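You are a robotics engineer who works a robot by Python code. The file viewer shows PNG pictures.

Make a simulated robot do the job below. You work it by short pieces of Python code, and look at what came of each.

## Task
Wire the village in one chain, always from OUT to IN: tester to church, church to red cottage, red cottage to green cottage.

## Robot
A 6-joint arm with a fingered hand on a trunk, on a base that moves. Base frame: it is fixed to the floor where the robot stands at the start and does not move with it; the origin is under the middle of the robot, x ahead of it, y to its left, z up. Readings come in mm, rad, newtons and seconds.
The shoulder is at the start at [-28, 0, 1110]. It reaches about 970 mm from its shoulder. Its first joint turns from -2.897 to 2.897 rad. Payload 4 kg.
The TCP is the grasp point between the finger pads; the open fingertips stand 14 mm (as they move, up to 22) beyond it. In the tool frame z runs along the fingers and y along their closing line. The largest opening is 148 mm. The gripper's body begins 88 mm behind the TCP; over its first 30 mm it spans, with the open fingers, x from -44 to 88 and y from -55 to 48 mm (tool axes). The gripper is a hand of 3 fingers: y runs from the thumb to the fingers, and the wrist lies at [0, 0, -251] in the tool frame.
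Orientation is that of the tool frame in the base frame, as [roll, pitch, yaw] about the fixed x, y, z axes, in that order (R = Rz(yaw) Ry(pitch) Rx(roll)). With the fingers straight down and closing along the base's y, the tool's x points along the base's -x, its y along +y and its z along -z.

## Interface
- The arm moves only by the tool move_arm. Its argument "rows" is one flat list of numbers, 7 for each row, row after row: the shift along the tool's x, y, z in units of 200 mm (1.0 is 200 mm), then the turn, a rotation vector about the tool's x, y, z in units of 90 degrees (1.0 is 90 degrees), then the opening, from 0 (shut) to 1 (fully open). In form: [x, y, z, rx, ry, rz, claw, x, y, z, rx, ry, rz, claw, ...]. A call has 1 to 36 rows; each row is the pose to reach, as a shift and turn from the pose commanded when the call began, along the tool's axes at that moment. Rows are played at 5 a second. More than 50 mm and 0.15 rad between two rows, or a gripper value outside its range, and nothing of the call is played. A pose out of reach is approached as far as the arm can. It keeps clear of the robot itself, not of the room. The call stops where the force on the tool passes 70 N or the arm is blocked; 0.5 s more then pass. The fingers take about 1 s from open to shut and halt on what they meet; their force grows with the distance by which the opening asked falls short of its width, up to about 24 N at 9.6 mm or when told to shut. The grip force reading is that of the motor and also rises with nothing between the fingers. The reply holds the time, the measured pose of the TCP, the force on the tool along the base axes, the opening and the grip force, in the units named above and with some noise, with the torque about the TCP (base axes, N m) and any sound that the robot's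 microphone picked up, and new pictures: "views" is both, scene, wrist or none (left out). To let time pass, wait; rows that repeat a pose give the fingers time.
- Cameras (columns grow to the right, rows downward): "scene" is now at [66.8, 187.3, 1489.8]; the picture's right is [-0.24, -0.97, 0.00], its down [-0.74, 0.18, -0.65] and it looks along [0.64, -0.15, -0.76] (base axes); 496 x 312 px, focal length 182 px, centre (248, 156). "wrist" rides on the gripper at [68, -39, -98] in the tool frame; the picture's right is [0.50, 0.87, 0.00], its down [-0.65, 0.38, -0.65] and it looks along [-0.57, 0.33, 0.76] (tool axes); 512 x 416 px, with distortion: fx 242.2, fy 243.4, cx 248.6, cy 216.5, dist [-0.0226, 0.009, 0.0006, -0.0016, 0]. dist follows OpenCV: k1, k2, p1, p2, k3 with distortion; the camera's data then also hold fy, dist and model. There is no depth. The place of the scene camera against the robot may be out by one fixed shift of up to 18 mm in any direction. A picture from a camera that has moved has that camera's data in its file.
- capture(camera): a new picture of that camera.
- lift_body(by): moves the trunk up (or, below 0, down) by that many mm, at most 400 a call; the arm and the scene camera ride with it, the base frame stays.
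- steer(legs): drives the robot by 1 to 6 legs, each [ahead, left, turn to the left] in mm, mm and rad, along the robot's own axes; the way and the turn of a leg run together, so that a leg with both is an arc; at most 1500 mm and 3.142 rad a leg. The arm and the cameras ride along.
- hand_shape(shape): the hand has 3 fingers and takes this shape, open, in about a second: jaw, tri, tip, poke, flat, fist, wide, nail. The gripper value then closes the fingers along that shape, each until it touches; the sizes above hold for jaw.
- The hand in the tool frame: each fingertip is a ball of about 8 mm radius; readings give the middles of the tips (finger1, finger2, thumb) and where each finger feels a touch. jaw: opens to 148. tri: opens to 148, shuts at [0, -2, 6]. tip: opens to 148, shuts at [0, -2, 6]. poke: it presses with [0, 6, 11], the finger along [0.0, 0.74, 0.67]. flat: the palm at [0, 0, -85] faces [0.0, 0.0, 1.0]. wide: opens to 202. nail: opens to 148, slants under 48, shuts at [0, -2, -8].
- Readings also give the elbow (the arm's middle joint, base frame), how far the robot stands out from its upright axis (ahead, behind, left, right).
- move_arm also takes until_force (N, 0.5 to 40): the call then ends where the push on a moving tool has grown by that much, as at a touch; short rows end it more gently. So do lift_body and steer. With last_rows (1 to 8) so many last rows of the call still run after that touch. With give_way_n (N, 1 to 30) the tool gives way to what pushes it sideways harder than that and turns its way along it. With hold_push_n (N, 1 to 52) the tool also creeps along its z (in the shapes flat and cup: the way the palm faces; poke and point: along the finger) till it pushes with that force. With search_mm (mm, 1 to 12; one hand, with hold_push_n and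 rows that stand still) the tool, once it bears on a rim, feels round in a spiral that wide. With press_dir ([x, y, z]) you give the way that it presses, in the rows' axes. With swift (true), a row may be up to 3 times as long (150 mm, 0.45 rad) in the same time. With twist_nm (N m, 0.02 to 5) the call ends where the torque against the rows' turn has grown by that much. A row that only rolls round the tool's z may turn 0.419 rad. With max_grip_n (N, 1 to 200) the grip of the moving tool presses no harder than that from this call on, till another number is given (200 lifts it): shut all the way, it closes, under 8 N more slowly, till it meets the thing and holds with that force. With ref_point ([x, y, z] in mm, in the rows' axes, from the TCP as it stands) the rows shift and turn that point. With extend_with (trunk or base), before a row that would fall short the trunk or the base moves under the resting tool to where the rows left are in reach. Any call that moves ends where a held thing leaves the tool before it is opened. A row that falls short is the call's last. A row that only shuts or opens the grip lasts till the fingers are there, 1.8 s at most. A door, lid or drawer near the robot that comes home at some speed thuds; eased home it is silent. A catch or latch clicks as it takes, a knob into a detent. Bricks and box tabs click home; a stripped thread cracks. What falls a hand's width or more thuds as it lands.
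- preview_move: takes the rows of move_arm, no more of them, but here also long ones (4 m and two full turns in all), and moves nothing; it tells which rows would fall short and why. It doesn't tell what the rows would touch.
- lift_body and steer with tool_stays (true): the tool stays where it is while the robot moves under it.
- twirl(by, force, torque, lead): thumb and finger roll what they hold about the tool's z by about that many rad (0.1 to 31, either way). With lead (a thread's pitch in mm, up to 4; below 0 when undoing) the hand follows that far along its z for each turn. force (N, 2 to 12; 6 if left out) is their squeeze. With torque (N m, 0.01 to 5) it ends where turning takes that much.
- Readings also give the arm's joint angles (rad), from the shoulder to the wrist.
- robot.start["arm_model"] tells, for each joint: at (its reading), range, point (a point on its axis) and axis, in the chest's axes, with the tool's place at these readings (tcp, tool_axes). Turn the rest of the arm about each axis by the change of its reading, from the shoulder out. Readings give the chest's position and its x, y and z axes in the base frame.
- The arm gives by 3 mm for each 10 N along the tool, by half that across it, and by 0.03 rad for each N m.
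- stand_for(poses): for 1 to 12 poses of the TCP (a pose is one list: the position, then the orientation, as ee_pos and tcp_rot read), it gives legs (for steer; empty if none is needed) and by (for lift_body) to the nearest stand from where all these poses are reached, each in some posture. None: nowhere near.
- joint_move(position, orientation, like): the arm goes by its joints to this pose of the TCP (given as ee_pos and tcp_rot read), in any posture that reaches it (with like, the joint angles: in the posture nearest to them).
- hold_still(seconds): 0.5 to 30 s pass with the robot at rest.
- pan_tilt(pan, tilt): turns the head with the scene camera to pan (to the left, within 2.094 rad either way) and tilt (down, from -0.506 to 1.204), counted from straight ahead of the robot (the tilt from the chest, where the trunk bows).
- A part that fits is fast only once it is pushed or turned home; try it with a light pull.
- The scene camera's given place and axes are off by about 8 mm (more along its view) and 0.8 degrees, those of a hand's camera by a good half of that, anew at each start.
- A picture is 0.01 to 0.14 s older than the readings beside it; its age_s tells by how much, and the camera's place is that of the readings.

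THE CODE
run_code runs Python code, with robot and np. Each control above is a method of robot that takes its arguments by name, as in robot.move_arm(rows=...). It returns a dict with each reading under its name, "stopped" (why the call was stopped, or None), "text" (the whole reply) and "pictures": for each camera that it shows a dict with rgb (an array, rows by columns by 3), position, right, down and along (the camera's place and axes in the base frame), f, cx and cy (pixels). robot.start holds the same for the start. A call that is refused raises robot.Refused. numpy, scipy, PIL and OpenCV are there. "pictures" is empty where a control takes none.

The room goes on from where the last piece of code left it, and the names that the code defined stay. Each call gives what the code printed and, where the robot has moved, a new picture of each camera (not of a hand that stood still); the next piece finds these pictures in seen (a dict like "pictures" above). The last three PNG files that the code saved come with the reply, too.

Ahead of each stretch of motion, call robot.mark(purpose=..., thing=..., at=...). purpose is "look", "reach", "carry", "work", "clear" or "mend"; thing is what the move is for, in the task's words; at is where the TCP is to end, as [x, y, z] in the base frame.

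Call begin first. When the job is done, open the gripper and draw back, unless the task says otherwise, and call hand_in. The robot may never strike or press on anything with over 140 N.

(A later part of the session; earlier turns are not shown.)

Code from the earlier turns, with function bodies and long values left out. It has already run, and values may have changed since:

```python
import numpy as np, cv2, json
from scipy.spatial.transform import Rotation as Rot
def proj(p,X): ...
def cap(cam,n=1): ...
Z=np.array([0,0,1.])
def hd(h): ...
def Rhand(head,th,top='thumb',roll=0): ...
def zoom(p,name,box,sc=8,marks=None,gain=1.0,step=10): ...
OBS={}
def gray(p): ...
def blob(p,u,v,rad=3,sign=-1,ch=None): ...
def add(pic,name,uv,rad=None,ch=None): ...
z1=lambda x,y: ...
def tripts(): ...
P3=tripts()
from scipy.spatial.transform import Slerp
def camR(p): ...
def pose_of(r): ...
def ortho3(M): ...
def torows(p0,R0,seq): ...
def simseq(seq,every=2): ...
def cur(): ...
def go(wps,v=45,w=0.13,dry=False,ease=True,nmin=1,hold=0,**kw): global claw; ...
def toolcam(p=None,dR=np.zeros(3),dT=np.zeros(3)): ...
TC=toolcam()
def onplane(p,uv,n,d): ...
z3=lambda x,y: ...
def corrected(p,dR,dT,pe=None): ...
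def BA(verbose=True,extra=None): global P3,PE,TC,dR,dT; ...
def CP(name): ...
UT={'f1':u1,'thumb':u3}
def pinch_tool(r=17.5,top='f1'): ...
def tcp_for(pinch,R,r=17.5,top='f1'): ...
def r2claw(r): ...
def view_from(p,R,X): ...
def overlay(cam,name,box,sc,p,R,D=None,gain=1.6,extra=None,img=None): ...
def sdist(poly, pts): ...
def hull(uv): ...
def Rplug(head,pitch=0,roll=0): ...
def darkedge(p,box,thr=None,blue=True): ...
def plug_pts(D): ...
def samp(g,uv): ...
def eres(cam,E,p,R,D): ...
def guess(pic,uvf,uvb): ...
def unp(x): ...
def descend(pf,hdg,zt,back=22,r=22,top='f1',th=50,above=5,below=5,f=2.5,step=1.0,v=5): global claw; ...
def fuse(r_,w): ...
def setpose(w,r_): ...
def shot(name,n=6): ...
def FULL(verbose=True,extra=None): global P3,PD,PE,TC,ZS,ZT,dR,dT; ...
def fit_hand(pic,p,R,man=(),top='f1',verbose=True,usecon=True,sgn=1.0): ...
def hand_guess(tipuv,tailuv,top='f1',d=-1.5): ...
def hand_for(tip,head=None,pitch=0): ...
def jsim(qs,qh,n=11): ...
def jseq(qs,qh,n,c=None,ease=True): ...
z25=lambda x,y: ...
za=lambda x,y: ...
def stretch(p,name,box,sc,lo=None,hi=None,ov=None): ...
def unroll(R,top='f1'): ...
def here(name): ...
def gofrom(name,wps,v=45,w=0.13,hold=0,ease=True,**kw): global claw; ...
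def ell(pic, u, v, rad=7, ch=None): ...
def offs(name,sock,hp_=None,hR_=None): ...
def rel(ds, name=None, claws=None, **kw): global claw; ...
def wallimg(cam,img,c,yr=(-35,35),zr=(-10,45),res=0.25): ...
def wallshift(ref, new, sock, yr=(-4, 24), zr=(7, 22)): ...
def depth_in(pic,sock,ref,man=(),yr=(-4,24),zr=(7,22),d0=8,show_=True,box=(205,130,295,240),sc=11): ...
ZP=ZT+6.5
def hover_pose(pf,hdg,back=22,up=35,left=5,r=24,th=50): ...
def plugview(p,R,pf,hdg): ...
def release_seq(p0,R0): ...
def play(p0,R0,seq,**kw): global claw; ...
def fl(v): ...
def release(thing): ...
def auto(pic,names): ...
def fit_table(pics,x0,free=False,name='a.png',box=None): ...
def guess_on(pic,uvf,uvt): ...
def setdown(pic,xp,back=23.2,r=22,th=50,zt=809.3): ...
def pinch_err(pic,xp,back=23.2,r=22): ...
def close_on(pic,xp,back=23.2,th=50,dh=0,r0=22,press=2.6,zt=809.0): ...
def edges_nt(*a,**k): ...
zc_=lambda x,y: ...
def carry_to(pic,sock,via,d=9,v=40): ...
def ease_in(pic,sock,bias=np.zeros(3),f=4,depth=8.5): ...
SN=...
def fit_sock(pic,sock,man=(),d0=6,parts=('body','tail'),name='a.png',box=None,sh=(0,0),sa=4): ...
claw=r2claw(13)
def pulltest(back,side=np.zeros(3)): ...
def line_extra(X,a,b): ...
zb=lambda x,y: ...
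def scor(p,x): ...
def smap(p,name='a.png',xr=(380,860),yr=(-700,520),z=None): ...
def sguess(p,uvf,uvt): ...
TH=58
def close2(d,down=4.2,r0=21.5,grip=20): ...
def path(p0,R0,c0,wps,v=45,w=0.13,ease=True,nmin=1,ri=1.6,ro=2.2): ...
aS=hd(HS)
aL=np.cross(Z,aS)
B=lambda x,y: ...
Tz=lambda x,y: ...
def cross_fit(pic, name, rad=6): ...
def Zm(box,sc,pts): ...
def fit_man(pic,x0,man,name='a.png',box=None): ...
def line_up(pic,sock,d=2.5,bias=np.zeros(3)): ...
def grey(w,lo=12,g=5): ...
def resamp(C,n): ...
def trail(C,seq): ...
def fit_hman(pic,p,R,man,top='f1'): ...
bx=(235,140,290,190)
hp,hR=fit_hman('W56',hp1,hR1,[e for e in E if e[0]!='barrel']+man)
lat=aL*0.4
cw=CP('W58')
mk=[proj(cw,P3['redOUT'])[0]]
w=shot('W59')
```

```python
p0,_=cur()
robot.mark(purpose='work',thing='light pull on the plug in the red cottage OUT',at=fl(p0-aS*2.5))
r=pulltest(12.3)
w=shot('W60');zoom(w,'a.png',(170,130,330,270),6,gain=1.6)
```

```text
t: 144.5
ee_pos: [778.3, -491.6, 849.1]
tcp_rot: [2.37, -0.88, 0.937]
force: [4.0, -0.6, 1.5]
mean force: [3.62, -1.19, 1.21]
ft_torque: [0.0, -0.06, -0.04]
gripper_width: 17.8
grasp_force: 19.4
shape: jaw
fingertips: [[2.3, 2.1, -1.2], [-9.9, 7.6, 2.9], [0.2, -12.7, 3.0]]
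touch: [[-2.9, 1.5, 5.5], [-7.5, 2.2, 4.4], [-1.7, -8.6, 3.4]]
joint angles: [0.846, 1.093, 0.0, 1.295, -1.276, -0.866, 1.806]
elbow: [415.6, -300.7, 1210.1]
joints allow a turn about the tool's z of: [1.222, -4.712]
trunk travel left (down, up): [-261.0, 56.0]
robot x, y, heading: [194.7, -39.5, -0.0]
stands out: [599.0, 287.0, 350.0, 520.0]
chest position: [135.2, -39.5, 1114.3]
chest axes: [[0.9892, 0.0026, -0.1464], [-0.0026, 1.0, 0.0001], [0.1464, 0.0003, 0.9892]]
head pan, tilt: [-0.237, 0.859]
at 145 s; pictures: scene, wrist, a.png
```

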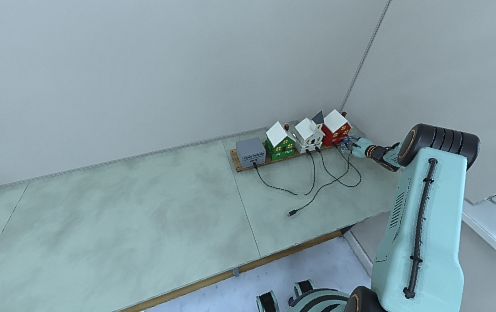

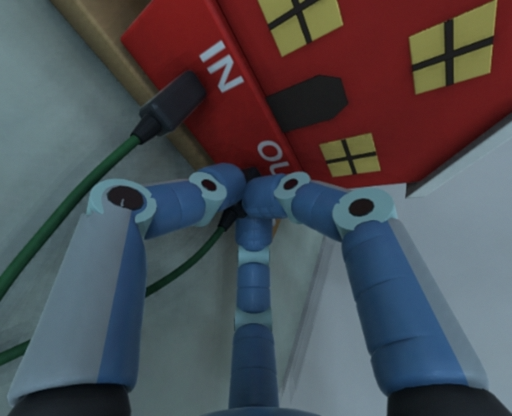

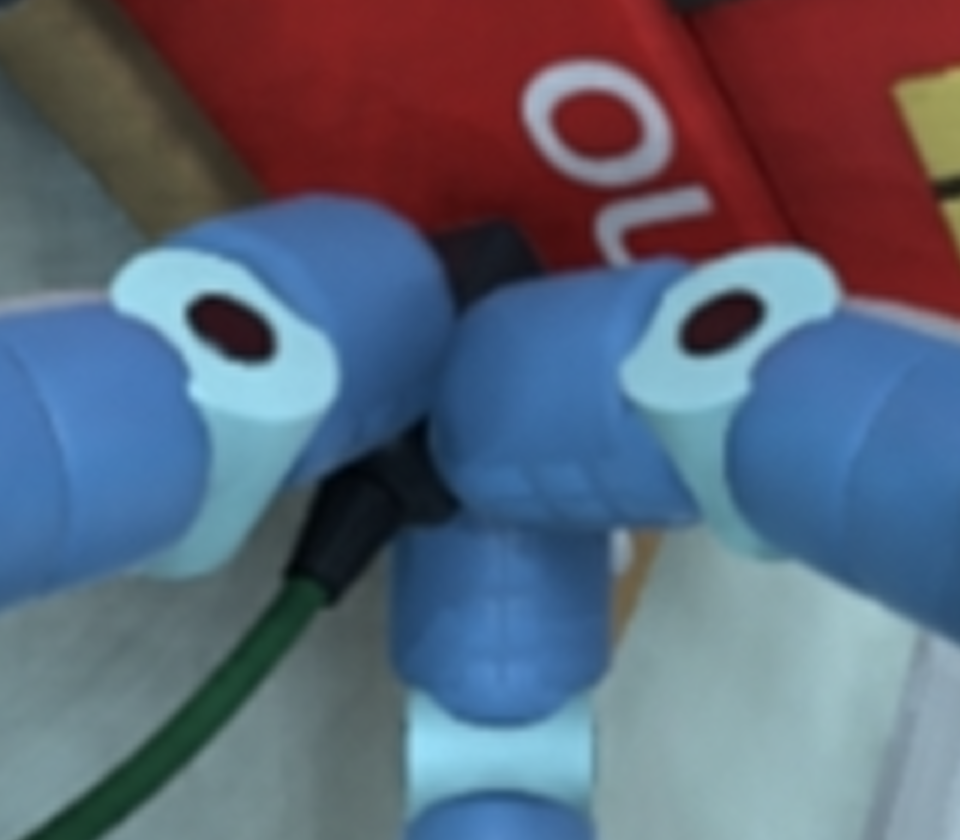

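```python
r=release('plug in the red cottage OUT')
w=shot('W61');s=cap('scene',8);S61=s
zoom(s,'a.png',(278,198,310,224),28,gain=1.3);smap(s,'b.png',xr=(360,860),yr=(-650,200))
```

```text
t: 146.4
ee_pos: [756.3, -491.4, 870.2]
tcp_rot: [2.374, -0.879, 0.934]
force: [0.0, 0.0, 0.3]
ft_torque: [0.01, 0.0, 0.0]
gripper_width: 32.7
grasp_force: 0.1
shape: jaw
fingertips: [[18.8, 11.2, 5.6], [-20.6, 10.9, 4.9], [-0.3, -23.0, 5.8]]
joint angles: [0.876, 1.023, 0.0, 1.382, -1.292, -0.888, 1.796]
elbow: [402.7, -299.5, 1239.5]
joints allow a turn about the tool's z of: [1.222, -4.712]
trunk travel left (down, up): [-261.0, 56.0]
robot x, y, heading: [194.6, -39.5, -0.0]
stands out: [588.0, 287.0, 350.0, 520.0]
chest position: [134.7, -39.4, 1114.2]
chest axes: [[0.9893, 0.0023, -0.146], [-0.0024, 1.0, 0.0], [0.146, 0.0003, 0.9893]]
head pan, tilt: [-0.237, 0.859]
at 146 s; pictures: scene, wrist, a.png, b.png
```

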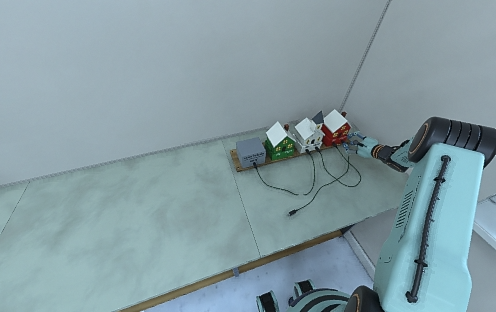

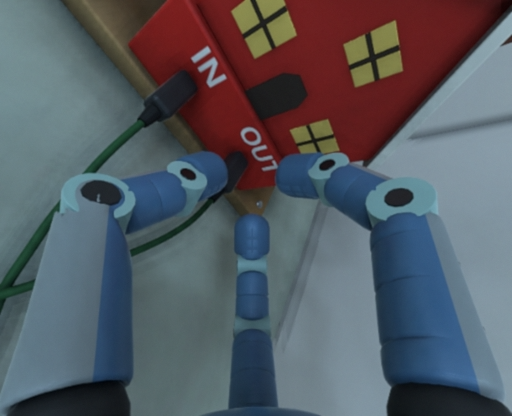

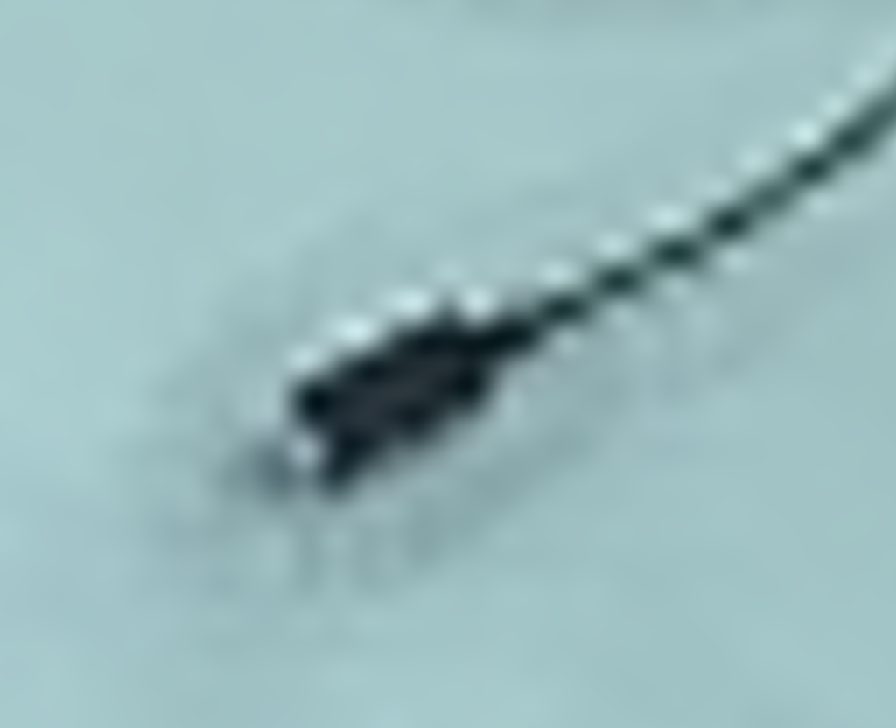

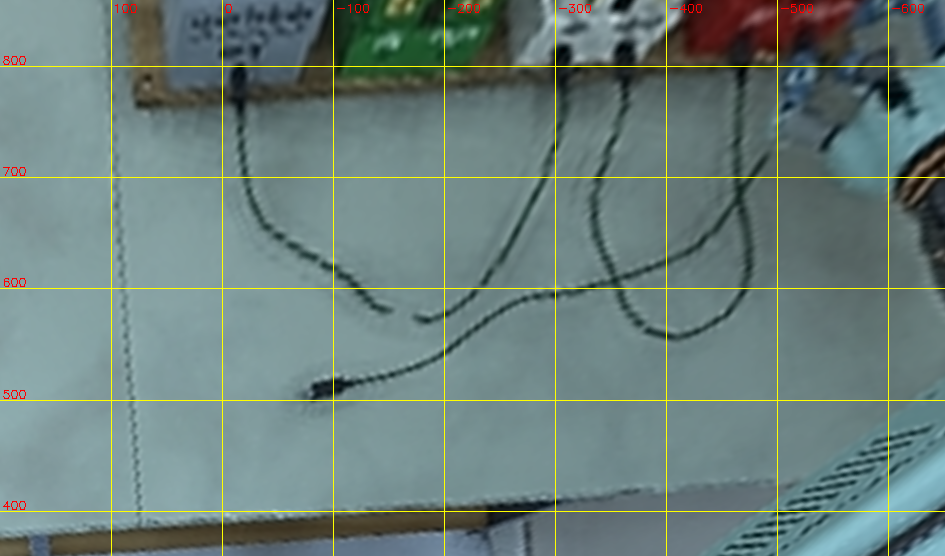

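```python
g=sguess(S61,(287.3,214.7),(297.2,209.7));print(np.round(g,1))
p0,R0=cur()
pH,RH=hover_pose(g[:2],g[2],22,32,10,th=TH);print(pH)
sl=Slerp([0,1],Rot.from_matrix([R0,RH]))
wps=[(np.array([690,-440,900.]),sl(.15).as_matrix(),claw),(np.array([560,-240,895.]),sl(.72).as_matrix(),claw),(pH,RH,r2claw(24))]
seq=go(wps,v=45,dry=True)
R_=Rhand(g[2],TH,'f1');t_=tcp_for(np.array([g[0],g[1],804])-hd(g[2])*22.5,R_,17.5)
pT,RT=hand_for(P3['grIN']-aS*10);s2=Slerp([0,1],Rot.from_matrix([R_,RT]))
seq2=path(pH,RH,claw,[(t_,R_,claw),(t_+Z*14,R_,claw),(t_+np.array([40,-10,50]),s2(.15).as_matrix(),claw),(np.array([640,-135,880.]),s2(.65).as_matrix(),claw),(pT-aS*16+Z*5,RT,claw),(pT,RT,claw)],v=30)
simseq(seq+seq2,3)
```

```text
[505.7 -79.5 101.9]
[ 504.96  -124.357  854.655]
0 [ 745. -483.  876.] [ 0.89  1.    0.    1.42 -1.33 -0.93  1.78] 0.0 wrist [ 523. -500.  992.]
2 [ 683. -433.  900.] [ 0.97  0.91  0.    1.56 -1.57 -1.12  1.71] 0.0 wrist [ 474. -504. 1018.]
4 [ 642. -381.  900.] [ 0.99  0.89  0.    1.6  -1.79 -1.26  1.63] 0.0 wrist [ 459. -503. 1020.]
6 [ 609. -329.  898.] [ 0.97  0.88  0.    1.62 -1.98 -1.36  1.55] 0.0 wrist [ 465. -493. 1022.]
8 [ 579. -275.  897.] [ 0.92  0.85  0.    1.66 -2.15 -1.42  1.46] 0.0 wrist [ 484. -470. 1023.]
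10 [ 548. -217.  892.] [ 0.84  0.82  0.    1.72 -2.3  -1.43  1.37] 0.0 wrist [ 508. -428. 1021.]
12 [ 518. -154.  868.] [ 0.71  0.82  0.    1.8  -2.42 -1.38  1.27] 0.0 wrist [ 536. -367. 1000.]
14 [ 505. -124.  855.] [ 0.64  0.83  0.    1.83 -2.46 -1.34  1.23] 0.0 wrist [ 549. -333.  988.]
15 every row is in reach
fingertips at the last pose, as now bent (base frame): [[502.0, -110.0, 872.0], [525.0, -123.0, 843.0], [487.0, -131.0, 844.0]]
0 [ 745. -483.  876.] [ 0.89  1.    0.    1.42 -1.33 -0.93  1.78] 0.0 wrist [ 523. -500.  992.]
3 [ 661. -407.  900.] [ 0.99  0.9   0.    1.58 -1.68 -1.19  1.67] 0.0 wrist [ 463. -505. 1019.]
6 [ 609. -329.  898.] [ 0.97  0.88  0.    1.62 -1.98 -1.36  1.55] 0.0 wrist [ 465. -493. 1022.]
9 [ 564. -247.  895.] [ 0.88  0.84  0.    1.69 -2.23 -1.43  1.42] 0.0 wrist [ 496. -451. 1023.]
12 [ 518. -154.  868.] [ 0.71  0.82  0.    1.8  -2.42 -1.38  1.27] 0.0 wrist [ 536. -367. 1000.]
15 [ 507. -117.  837.] [ 0.62  0.87  0.    1.83 -2.44 -1.31  1.21] 0.0 wrist [ 551. -325.  970.]
18 [ 532. -107.  855.] [ 0.63  0.82  0.    1.88 -2.31 -1.3   1.25] 0.0 wrist [ 542. -321.  986.]
21 [ 582. -122.  873.] [ 0.68  0.77  0.    1.97 -2.   -1.24  1.3 ] 0.0 wrist [ 510. -327.  999.]
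24 [ 618. -133.  879.] [ 0.68  0.72  0.    2.12 -1.61 -1.16  1.26] 0.0 wrist [ 474. -299. 1000.]
27 [ 661. -134.  877.] [ 0.56  0.7   0.    2.26 -1.08 -1.13  1.17] 0.0 wrist [ 463. -237.  994.]
30 [ 712. -131.  858.] [ 0.33  0.74  0.    2.28 -0.44 -1.13  1.14] 0.0 wrist [ 490. -154.  972.]
32 [ 736. -130.  851.] [ 0.28  0.77  0.    2.21 -0.36 -1.09  1.15] 0.0 wrist [ 513. -143.  965.]
at 146 s; pictures: scene, wrist
```

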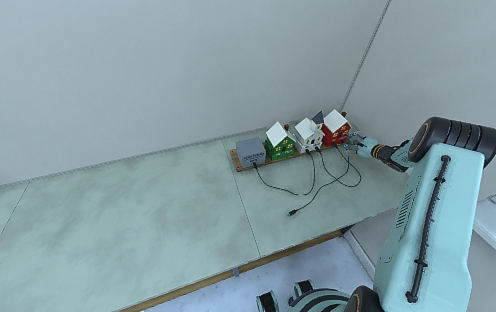

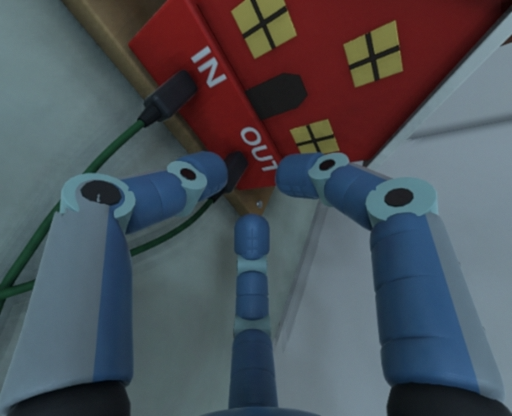

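```python
robot.mark(purpose='reach',thing='free plug of the cable from the red cottage OUT',at=fl(pH))
go(wps,v=45)
w=shot('W62');xp=fit_table(['W62'],g)
```

```text
t: 149.9
ee_pos: [504.5, -124.8, 855.8]
tcp_rot: [2.457, -0.819, 2.618]
force: [-0.5, 0.1, -0.1]
ft_torque: [-0.02, 0.0, 0.0]
gripper_width: 31.5
grasp_force: 0.1
shape: jaw
fingertips: [[20.2, 11.6, 6.0], [-21.3, 12.5, 6.4], [-0.4, -24.0, 5.5]]
joint angles: [0.637, 0.829, 0.0, 1.834, -2.461, -1.344, 1.218]
elbow: [436.8, -218.9, 1294.7]
joints allow a turn about the tool's z of: [1.745, -4.189]
trunk travel left (down, up): [-261.0, 56.0]
robot x, y, heading: [194.6, -39.5, -0.0]
stands out: [410.0, 287.0, 350.0, 356.0]
chest position: [134.7, -39.3, 1114.2]
chest axes: [[0.9893, 0.0023, -0.146], [-0.0023, 1.0, 0.0], [0.146, 0.0004, 0.9893]]
head pan, tilt: [-0.237, 0.859]
plug [507.2 -76.4 102.2  -0.    0.   -0. ] cost 3.0 [70]
at 150 s; pictures: scene, wrist, a.png
```

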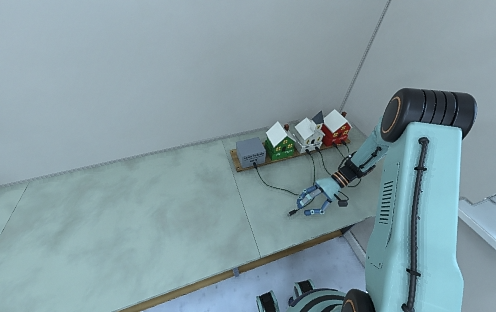

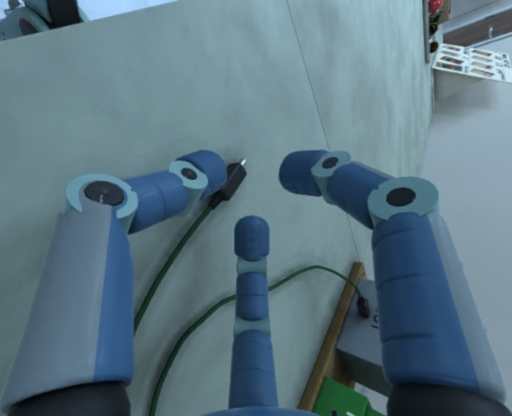

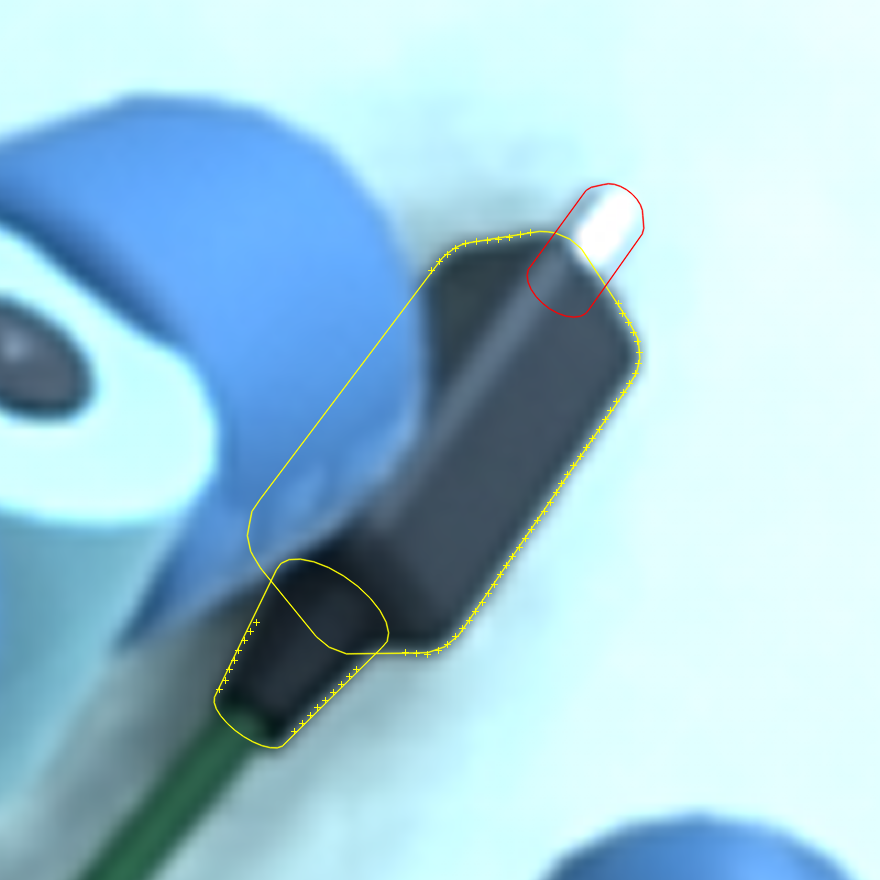

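```python
R_=Rhand(xp[2],TH,'f1');t_=tcp_for(np.array([xp[0],xp[1],808.2])-hd(xp[2])*22.5,R_,21.5)
robot.mark(purpose='reach',thing='free plug of the cable from the red cottage OUT',at=fl(t_-Z*4.5))
setdown('W62',xp,back=22.5,r=21.5,th=TH,zt=808.2)
w=shot('W63');xp2=fit_table(['W63'],xp);d=pinch_err('W63',xp2,22.5,21.5)
```

```text
t: 151.6
ee_pos: [512.8, -98.8, 820.7]
tcp_rot: [2.461, -0.827, 2.614]
force: [0.5, -0.6, 1.5]
ft_torque: [-0.01, 0.01, 0.02]
gripper_width: 27.3
grasp_force: 0.1
shape: jaw
fingertips: [[18.8, 10.7, 5.9], [-19.0, 11.1, 5.6], [-0.1, -22.5, 5.6]]
touch: [-, -, [-5.0, -22.7, 14.2]]
joint angles: [0.578, 0.899, 0.0, 1.827, -2.405, -1.285, 1.204]
elbow: [456.9, -213.0, 1270.4]
joints allow a turn about the tool's z of: [1.745, -4.189]
trunk travel left (down, up): [-261.0, 56.0]
robot x, y, heading: [194.7, -39.5, -0.0]
stands out: [418.0, 287.0, 350.0, 330.0]
chest position: [134.7, -39.4, 1114.3]
chest axes: [[0.9893, 0.0023, -0.1459], [-0.0024, 1.0, 0.0], [0.1459, 0.0003, 0.9893]]
head pan, tilt: [-0.237, 0.859]
plug [507.6 -76.4 102.3   0.   -0.    0. ] cost 8.4 [112]
pinch [512.7 -99.3 809.2] err ahead 0.9 left 0.1 up -0.2
at 152 s; pictures: scene, wrist, a.png
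```

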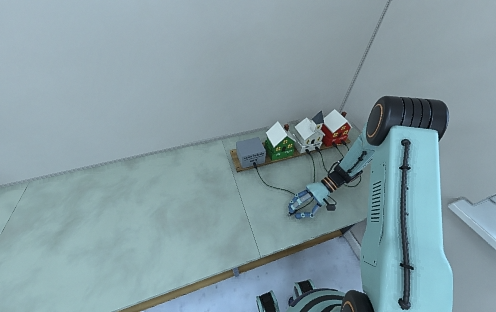

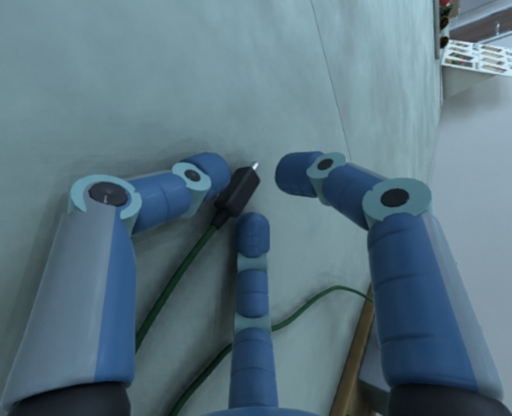

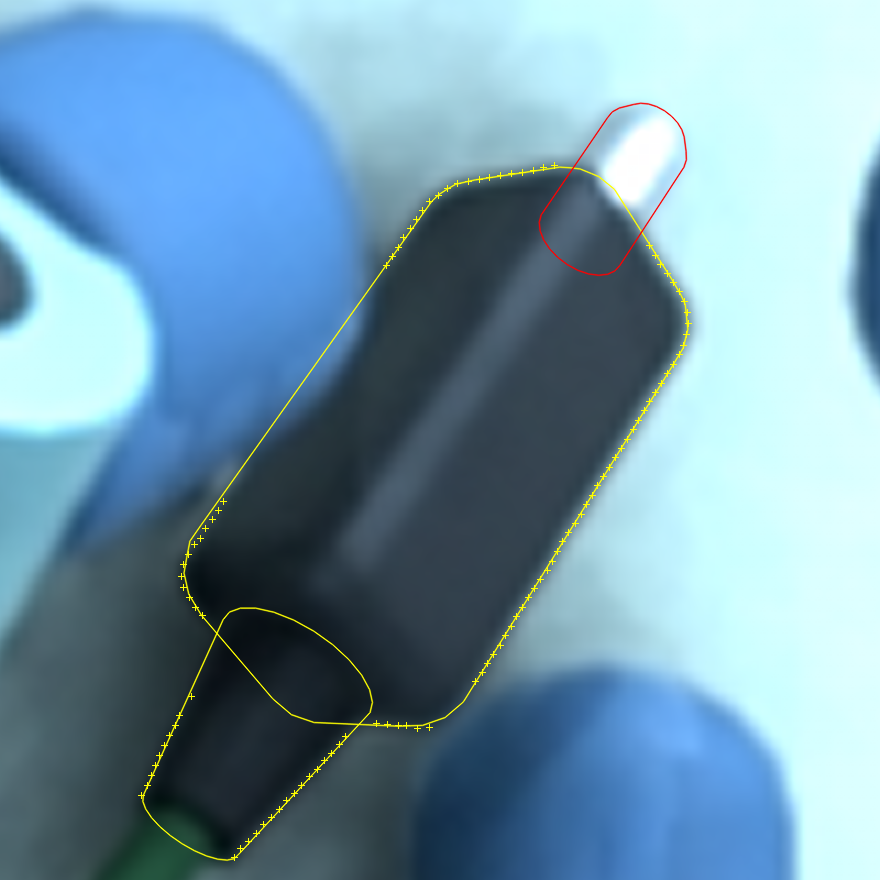

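```python
close2(d,down=4.8)
w=shot('W64');p,R=here('W64')
hp=R.T@(np.array([xp2[0],xp2[1],ZP])-p);hR=R.T@Rplug(xp2[2])
tips=np.array(w['rd']['fingertips']);print('table guess front',hp.round(1),'pinch in plug',(((tips[1]+tips[2])/2-hp)@hR).round(1))
hp,hR,E=fit_hand('W64',hp,hR)
overlay(TC,'a.png',(200,150,290,250),9,hp,hR,img=w,extra=[uv for _,uv in E],gain=1.7);
```

```text
t: 153.6
ee_pos: [511.8, -98.8, 816.8]
tcp_rot: [2.461, -0.827, 2.614]
force: [0.9, 1.3, 0.8]
mean force: [0.07, 0.23, 0.7]
ft_torque: [0.06, 0.04, 0.0]
gripper_width: 19.5
grasp_force: 13.9
shape: jaw
fingertips: [[3.7, 3.0, -0.3], [-10.2, 8.6, 4.5], [-0.3, -13.5, 4.2]]
touch: [[-1.1, 5.2, 8.2], [-8.0, 3.1, 4.7], [-2.5, -8.5, 3.7]]
joint angles: [0.578, 0.909, 0.0, 1.827, -2.403, -1.278, 1.199]
elbow: [454.8, -212.4, 1269.8]
joints allow a turn about the tool's z of: [1.745, -4.189]
trunk travel left (down, up): [-261.0, 56.0]
robot x, y, heading: [194.7, -39.5, -0.0]
stands out: [417.0, 287.0, 350.0, 329.0]
chest position: [134.8, -39.3, 1114.2]
chest axes: [[0.9893, 0.0023, -0.146], [-0.0024, 1.0, 0.0], [0.146, 0.0004, 0.9893]]
head pan, tilt: [-0.237, 0.859]
table guess front [ 1.6  1.9 24.3] pinch in plug [-21.3   0.4   3.6]
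front [ 3.4  0.1 22. ] tip [ 7.7  1.9 29.5] lean 58.8 skew -3.4 roll -4.1 pinch in plug [-19.7  -1.1   1.5] sd [1.  0.7 2.2] [1.1 1.3 1.9] cost 4.8 28
at 154 s; pictures: scene, wrist, a.png
```

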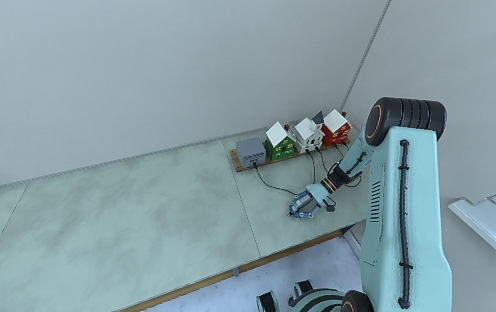

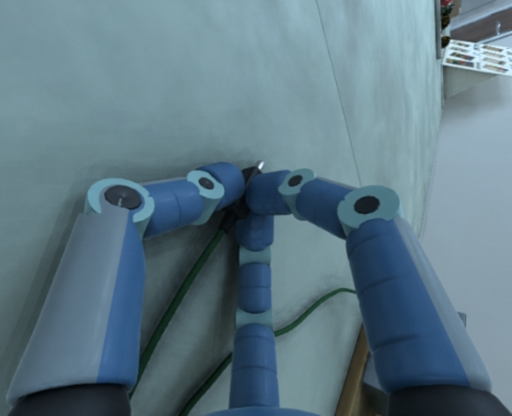

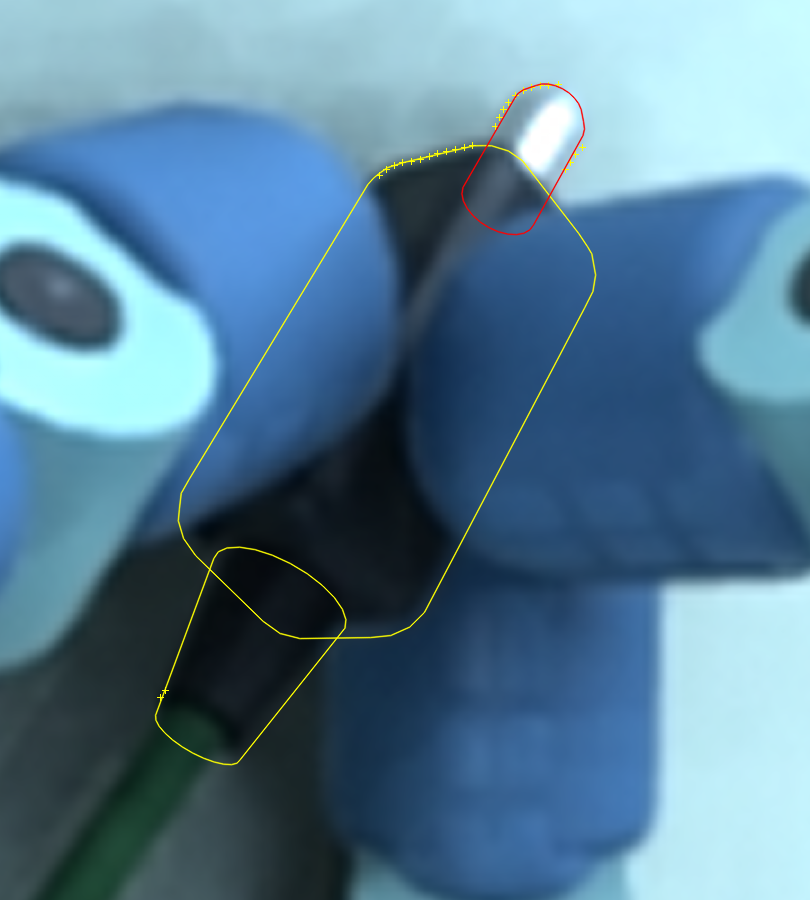

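```python
ln=np.radians(61.5);ax=UT['f1']*np.cos(ln)+np.array([0,0,1.])*np.sin(ln)
hR=unroll(np.stack([ax,hR[:,1],hR[:,2]],1));hp=np.array([0.4,0.7,26.5])
p0,R0=here('W64');pT,RT=hand_for(P3['grIN']-aS*11);print(pT)
sl=Slerp([0,1],Rot.from_matrix([R0,RT]))
wps=[(p0+np.array([2,-2,14.]),R0,claw),(p0+np.array([42,-16,48.]),sl(.17).as_matrix(),claw),(np.array([645,-135,878.]),sl(.7).as_matrix(),claw),(hand_for(P3['grIN']-aS*27+Z*5)[0],RT,claw),(pT,RT,claw)]
seq=path(p0,R0,claw,wps,30,0.13);print(len(seq),[round(float(np.linalg.norm(q+R@(hp-hR[:,0]*40)-(P3['redOUT']-aS*40)))) for q,R,_ in seq])
pv=robot.preview_move(rows=torows(p0,R0,seq))['text'];print(pv)
if pv.startswith('every row is in reach'):
    robot.mark(purpose='carry',thing='plug to the green cottage IN',at=fl(pT))
    gofrom('W64',wps,v=30)
    w=shot('W65');s=cap('scene',6);auto('W65',[('grIN',8,1)])
    hp1,hR1,E=fit_hand('W65',hp,hR)
    overlay(TC,'a.png',(200,130,300,250),8,hp1,hR1,img=w,extra=[uv for _,uv in E]+[OBS[('W65','grIN')]],gain=1.8)
    zoom(w,'b.png',(235,140,290,190),16,gain=2.5)
```

```text
[ 735.866 -129.779  849.332]
16 [451, 440, 424, 413, 405, 397, 390, 384, 379, 375, 372, 369, 367, 366, 365, 365]
every row is in reach
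fingertips at the last pose, as now bent (base frame): [[739.0, -130.0, 853.0], [739.0, -142.0, 843.0], [736.0, -118.0, 840.0]]
t: 157.2
ee_pos: [737.1, -130.2, 848.7]
tcp_rot: [2.404, -0.859, 0.936]
force: [-0.1, -0.6, 0.7]
ft_torque: [0.0, -0.02, 0.05]
gripper_width: 18.7
grasp_force: 20.0
shape: jaw
fingertips: [[1.7, 1.1, -0.9], [-11.1, 5.8, 4.8], [-0.3, -13.5, 4.2]]
touch: [[-3.1, 0.5, 4.7], [-8.3, 2.1, 3.8], [-1.9, -9.1, 4.1]]
joint angles: [0.276, 0.757, 0.0, 2.204, -0.358, -1.044, 1.103]
elbow: [469.3, -120.1, 1311.5]
joints allow a turn about the tool's z of: [1.92, -4.014]
trunk travel left (down, up): [-261.0, 56.0]
robot x, y, heading: [194.7, -39.5, -0.0]
stands out: [558.0, 287.0, 350.0, 260.0]
chest position: [134.8, -39.3, 1114.3]
chest axes: [[0.9893, 0.0023, -0.1461], [-0.0024, 1.0, 0.0], [0.1461, 0.0004, 0.9893]]
head pan, tilt: [-0.237, 0.859]
W65 grIN [ 0.9 -1.1]
front [-0.2 -0.6 25.2] tip [ 3.   1.1 33.3] lean 65.6 skew -0.7 roll 0.8 pinch in plug [-21.5   0.4   2.8] sd [0.9 0.4 1.2] [1.4 1.3 2.7] cost 0.7 32
at 157 s; pictures: scene, wrist, a.png, b.png
```

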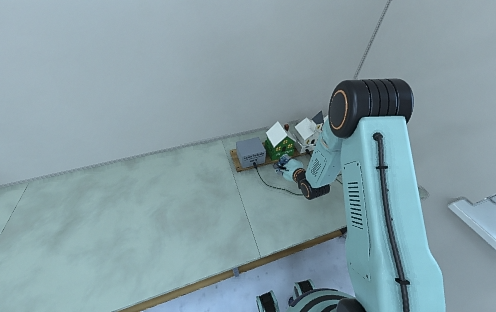

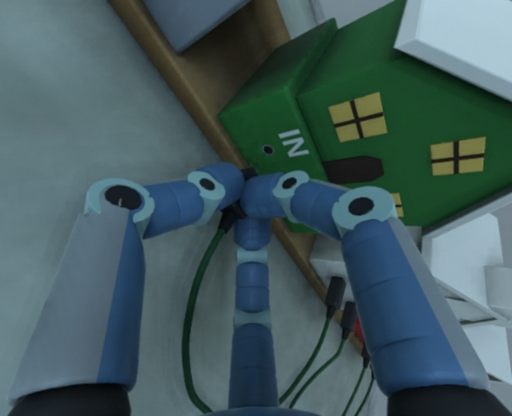

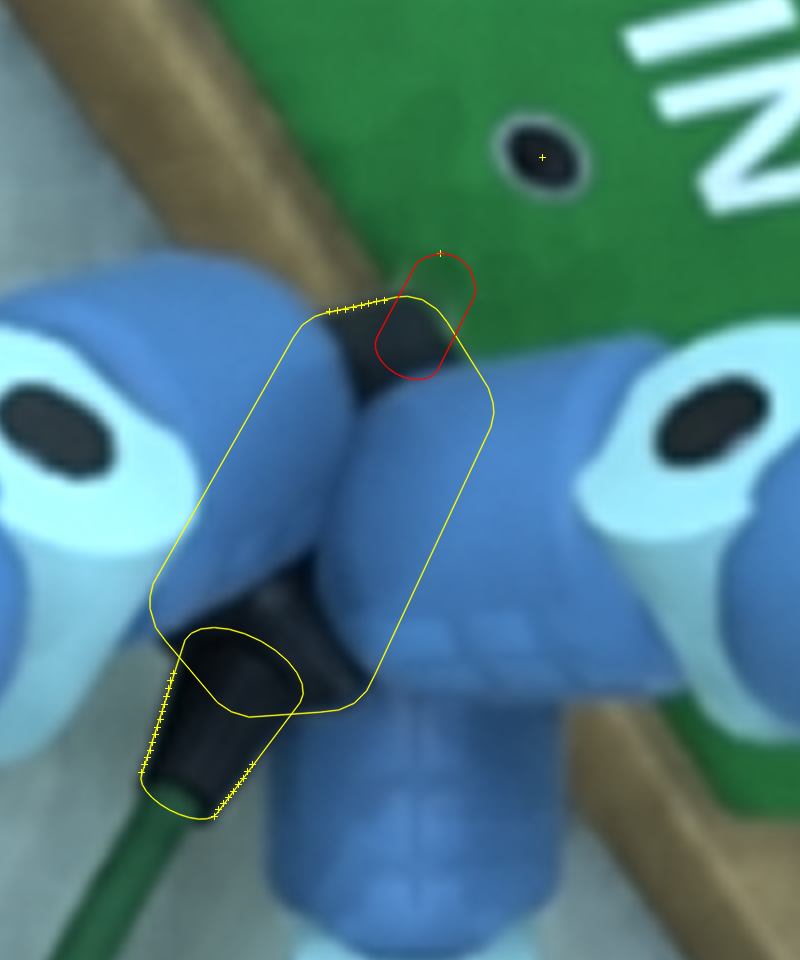

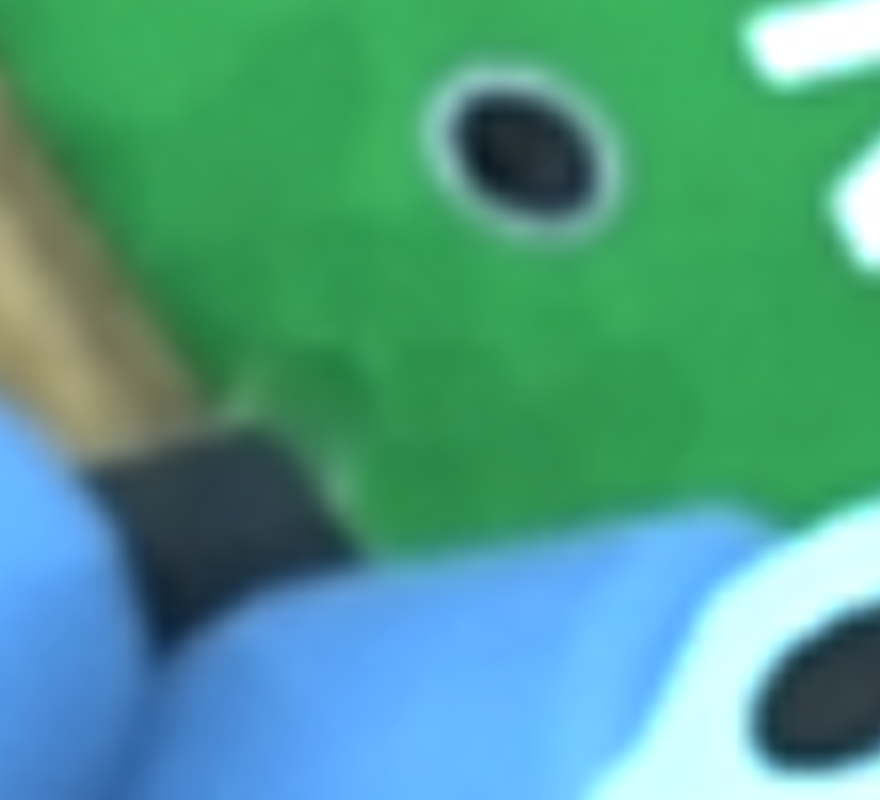

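```python
man=[('barrel',u) for u in Zm(bx,16,[(226,405),(252,368),(290,346),(335,350),(370,385),(378,420),(360,490)])]+[('body',u) for u in Zm(bx,16,[(252,426),(285,440),(315,482),(343,524),(360,550)])]
FULL(verbose=False,extra=line_extra)
hp,hR=fit_hman('W65',hp1,hR1,[e for e in E if e[0]!='barrel']+man)
overlay(TC,'a.png',(200,130,300,250),8,hp,hR,img=w,extra=[uv for _,uv in man]+[OBS[('W65','grIN')]],gain=2.2);offs('W65','grIN');offs('W65','grIN',hp1,hR1)
```

```text
dR [-0.0067, 0.0022, -0.0018] [0.0013, 0.001, 0.0011] dT [-5.89  0.89  2.42] [0.44 0.3  0.65] cost 27.7 ZT 799.4 {'L': 30.0, 'W': 12.96, 'H': 12.88, 'rc': 3.41, 'Lb': 8.86, 'rb': 2.47, 'Ls': 9.72, 'rs0': 4.13, 'rs1': 2.57}
farL [801.4 379.1  83.2]
farR [ 736.4 -158.   -96.6]
nearR [ 453.7 -190.3  -90.7]
chIN [ 788.8 -282.3  837.5] [0.5 0.4 0.6]
chOUT [ 792.  -336.1  837.5] [0.5 0.4 0.6]
grIN [ 779.3 -127.5  837.5] [0.5 0.4 0.6]
grOUT [ 782.6 -181.5  837.5] [0.5 0.5 0.6]
redIN [ 798.3 -437.1  837.3] [0.6 0.5 0.6]
redOUT [ 801.5 -490.8  837.4] [0.6 0.6 0.6]
tester [771.6  -4.8 837.6] [0.5 0.4 0.6]
front [-0.7 -0.8 25.7] tip [ 2.5  0.9 33.7] lean 65.7 skew -1.3 roll 0.6 pinch in plug [-21.7   0.7   3.4] sd [0.3 0.2 0.7] cost 5.8
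tip [ 766.8 -128.4  834. ] to socket: ahead 12.5 left 0.1 up 3.4 axis head 4.8 pitch -4.6
tip [ 766.7 -128.4  834.7] to socket: ahead 12.6 left 0.1 up 2.8 axis head 4.2 pitch -4.5
at 157 s; pictures: a.png
```

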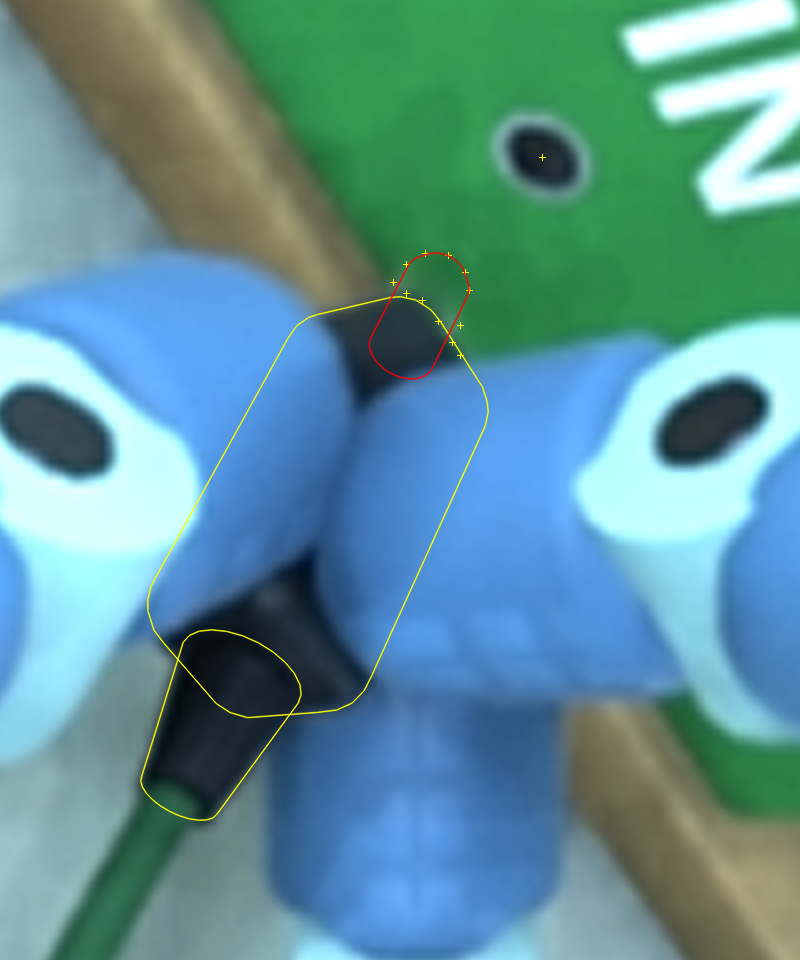

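```python
SN.setdefault('grIN','the green cottage IN');print(SN)
line_up('W65','grIN',3.0,bias=-Z*0.2)
w=shot('W66');offs('W66','grIN')
cw=CP('W66');mk=[proj(cw,P3['grIN'])[0]]
overlay(TC,'a.png',(235,140,290,190),16,hp,hR,img=w,gain=2.5,extra=mk);overlay(TC,'b.png',(200,130,300,250),8,hp,hR,img=w,gain=1.8,extra=mk);
```

```text
{'chIN': 'the church IN', 'chOUT': 'the church OUT', 'redIN': 'the red cottage IN', 'redOUT': 'the red cottage OUT', 'grIN': 'the green cottage IN'}
t: 158.3
ee_pos: [745.8, -129.7, 847.1]
tcp_rot: [2.304, -0.905, 0.99]
force: [0.0, 0.2, 0.2]
ft_torque: [0.01, 0.0, 0.0]
gripper_width: 18.0
grasp_force: 20.0
shape: jaw
fingertips: [[1.9, 1.1, 0.2], [-11.1, 5.8, 4.8], [-0.3, -13.5, 4.2]]
touch: [[-3.3, -0.5, 5.0], [-7.5, 1.8, 3.5], [-2.0, -9.6, 3.4]]
joint angles: [0.258, 0.806, 0.0, 2.189, -0.304, -1.152, 1.084]
elbow: [483.6, -112.4, 1297.0]
joints allow a turn about the tool's z of: [1.92, -4.014]
trunk travel left (down, up): [-261.0, 56.0]
robot x, y, heading: [194.7, -39.5, -0.0]
stands out: [567.0, 287.0, 350.0, 260.0]
chest position: [134.8, -39.4, 1114.2]
chest axes: [[0.9893, 0.0023, -0.1461], [-0.0024, 1.0, 0.0], [0.1461, 0.0003, 0.9893]]
head pan, tilt: [-0.237, 0.859]
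tip [ 777.1 -127.7  836.3] to socket: ahead 2.2 left 0.1 up 1.2 axis head 3.4 pitch -0.2
at 158 s; pictures: scene, wrist, a.png, b.png
```

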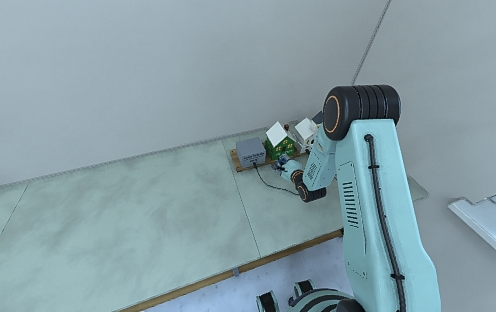

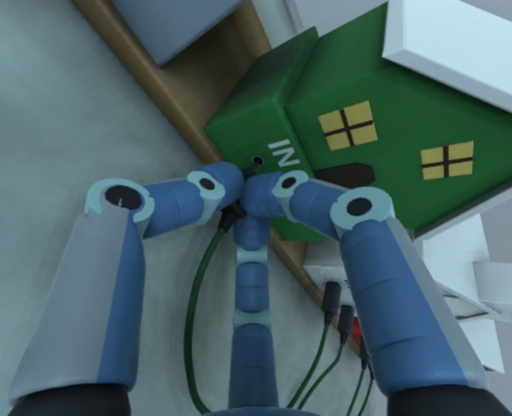

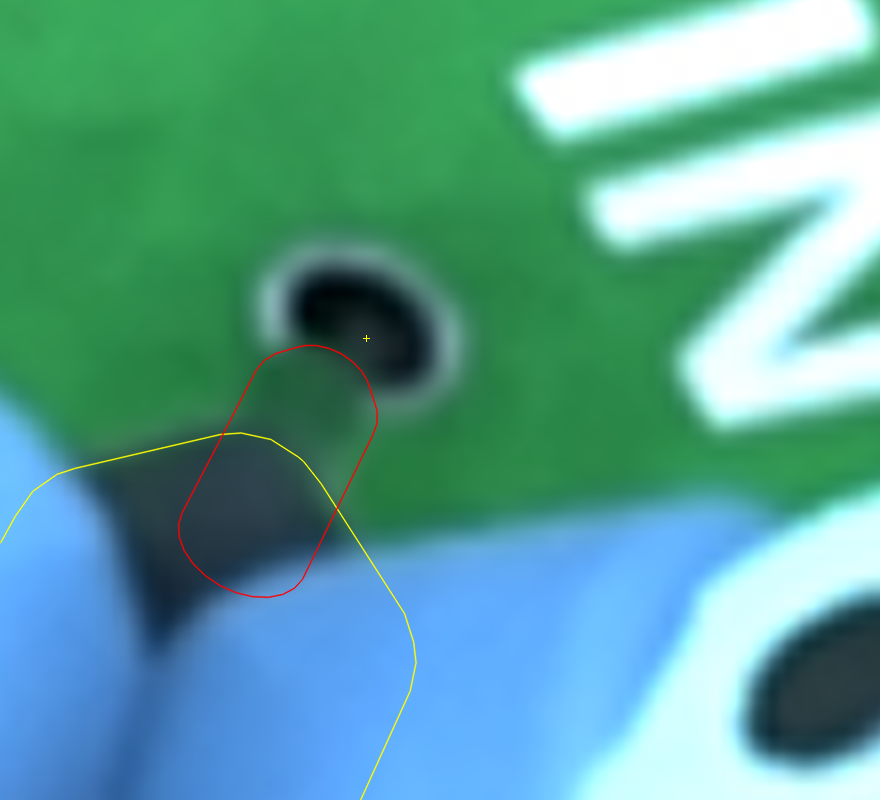

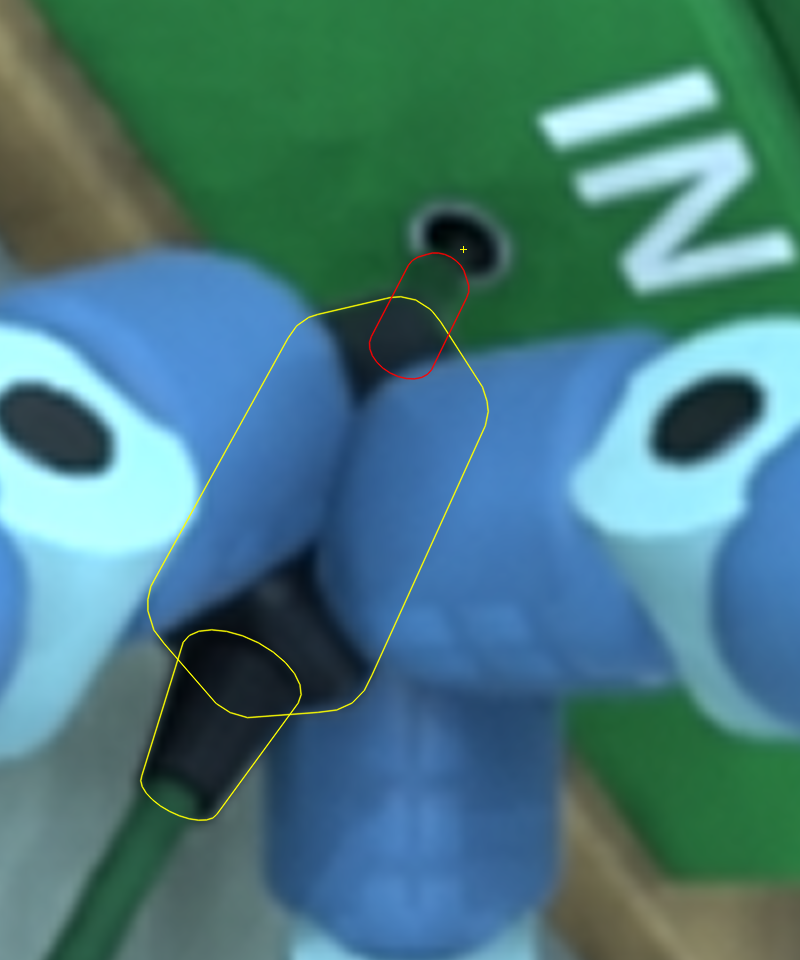

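```python
lat=aL*0.2+Z*1.0
r=rel([aS*d+lat*min(1,(i+1)/1.5) for i,d in enumerate(np.arange(0.8,12,1.3))],until_force=4)
w=shot('W67');offs('W67','grIN')
cw=CP('W67');mk=[proj(cw,P3['grIN'])[0]]
overlay(TC,'b.png',(200,130,300,250),8,hp,hR,img=w,gain=1.8,extra=mk);zoom(w,'a.png',(235,140,290,190),16,gain=3);
```

```text
t: 160.4
ee_pos: [751.5, -127.6, 850.0]
tcp_rot: [2.302, -0.906, 0.989]
force: [-0.1, -1.2, -0.8]
ft_torque: [-0.01, 0.01, -0.06]
gripper_width: 19.5
grasp_force: 20.5
shape: jaw
fingertips: [[3.9, 1.2, -0.1], [-11.1, 5.6, 3.2], [0.5, -14.2, 3.4]]
touch: [[-2.6, -2.7, 1.8], [-7.9, 2.2, 4.1], [-1.6, -10.3, 3.3]]
joint angles: [0.251, 0.803, 0.0, 2.175, -0.298, -1.134, 1.087]
elbow: [482.1, -115.1, 1295.2]
joints allow a turn about the tool's z of: [1.92, -4.014]
trunk travel left (down, up): [-261.0, 56.0]
robot x, y, heading: [194.7, -39.5, -0.0]
stands out: [573.0, 287.0, 350.0, 260.0]
chest position: [134.9, -39.4, 1114.2]
chest axes: [[0.9893, 0.0024, -0.1461], [-0.0024, 1.0, 0.0001], [0.1461, 0.0003, 0.9893]]
head pan, tilt: [-0.237, 0.859]
stopped in row 8: the force on the tool changed by as much as was asked; the commanded pose now lies on the row's line, as far along as the tool got
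tip [ 782.7 -126.4  838.3] to socket: ahead -3.5 left -0.8 up -0.9 axis head 3.3 pitch -0.1
at 160 s; pictures: scene, wrist, b.png, a.png
```

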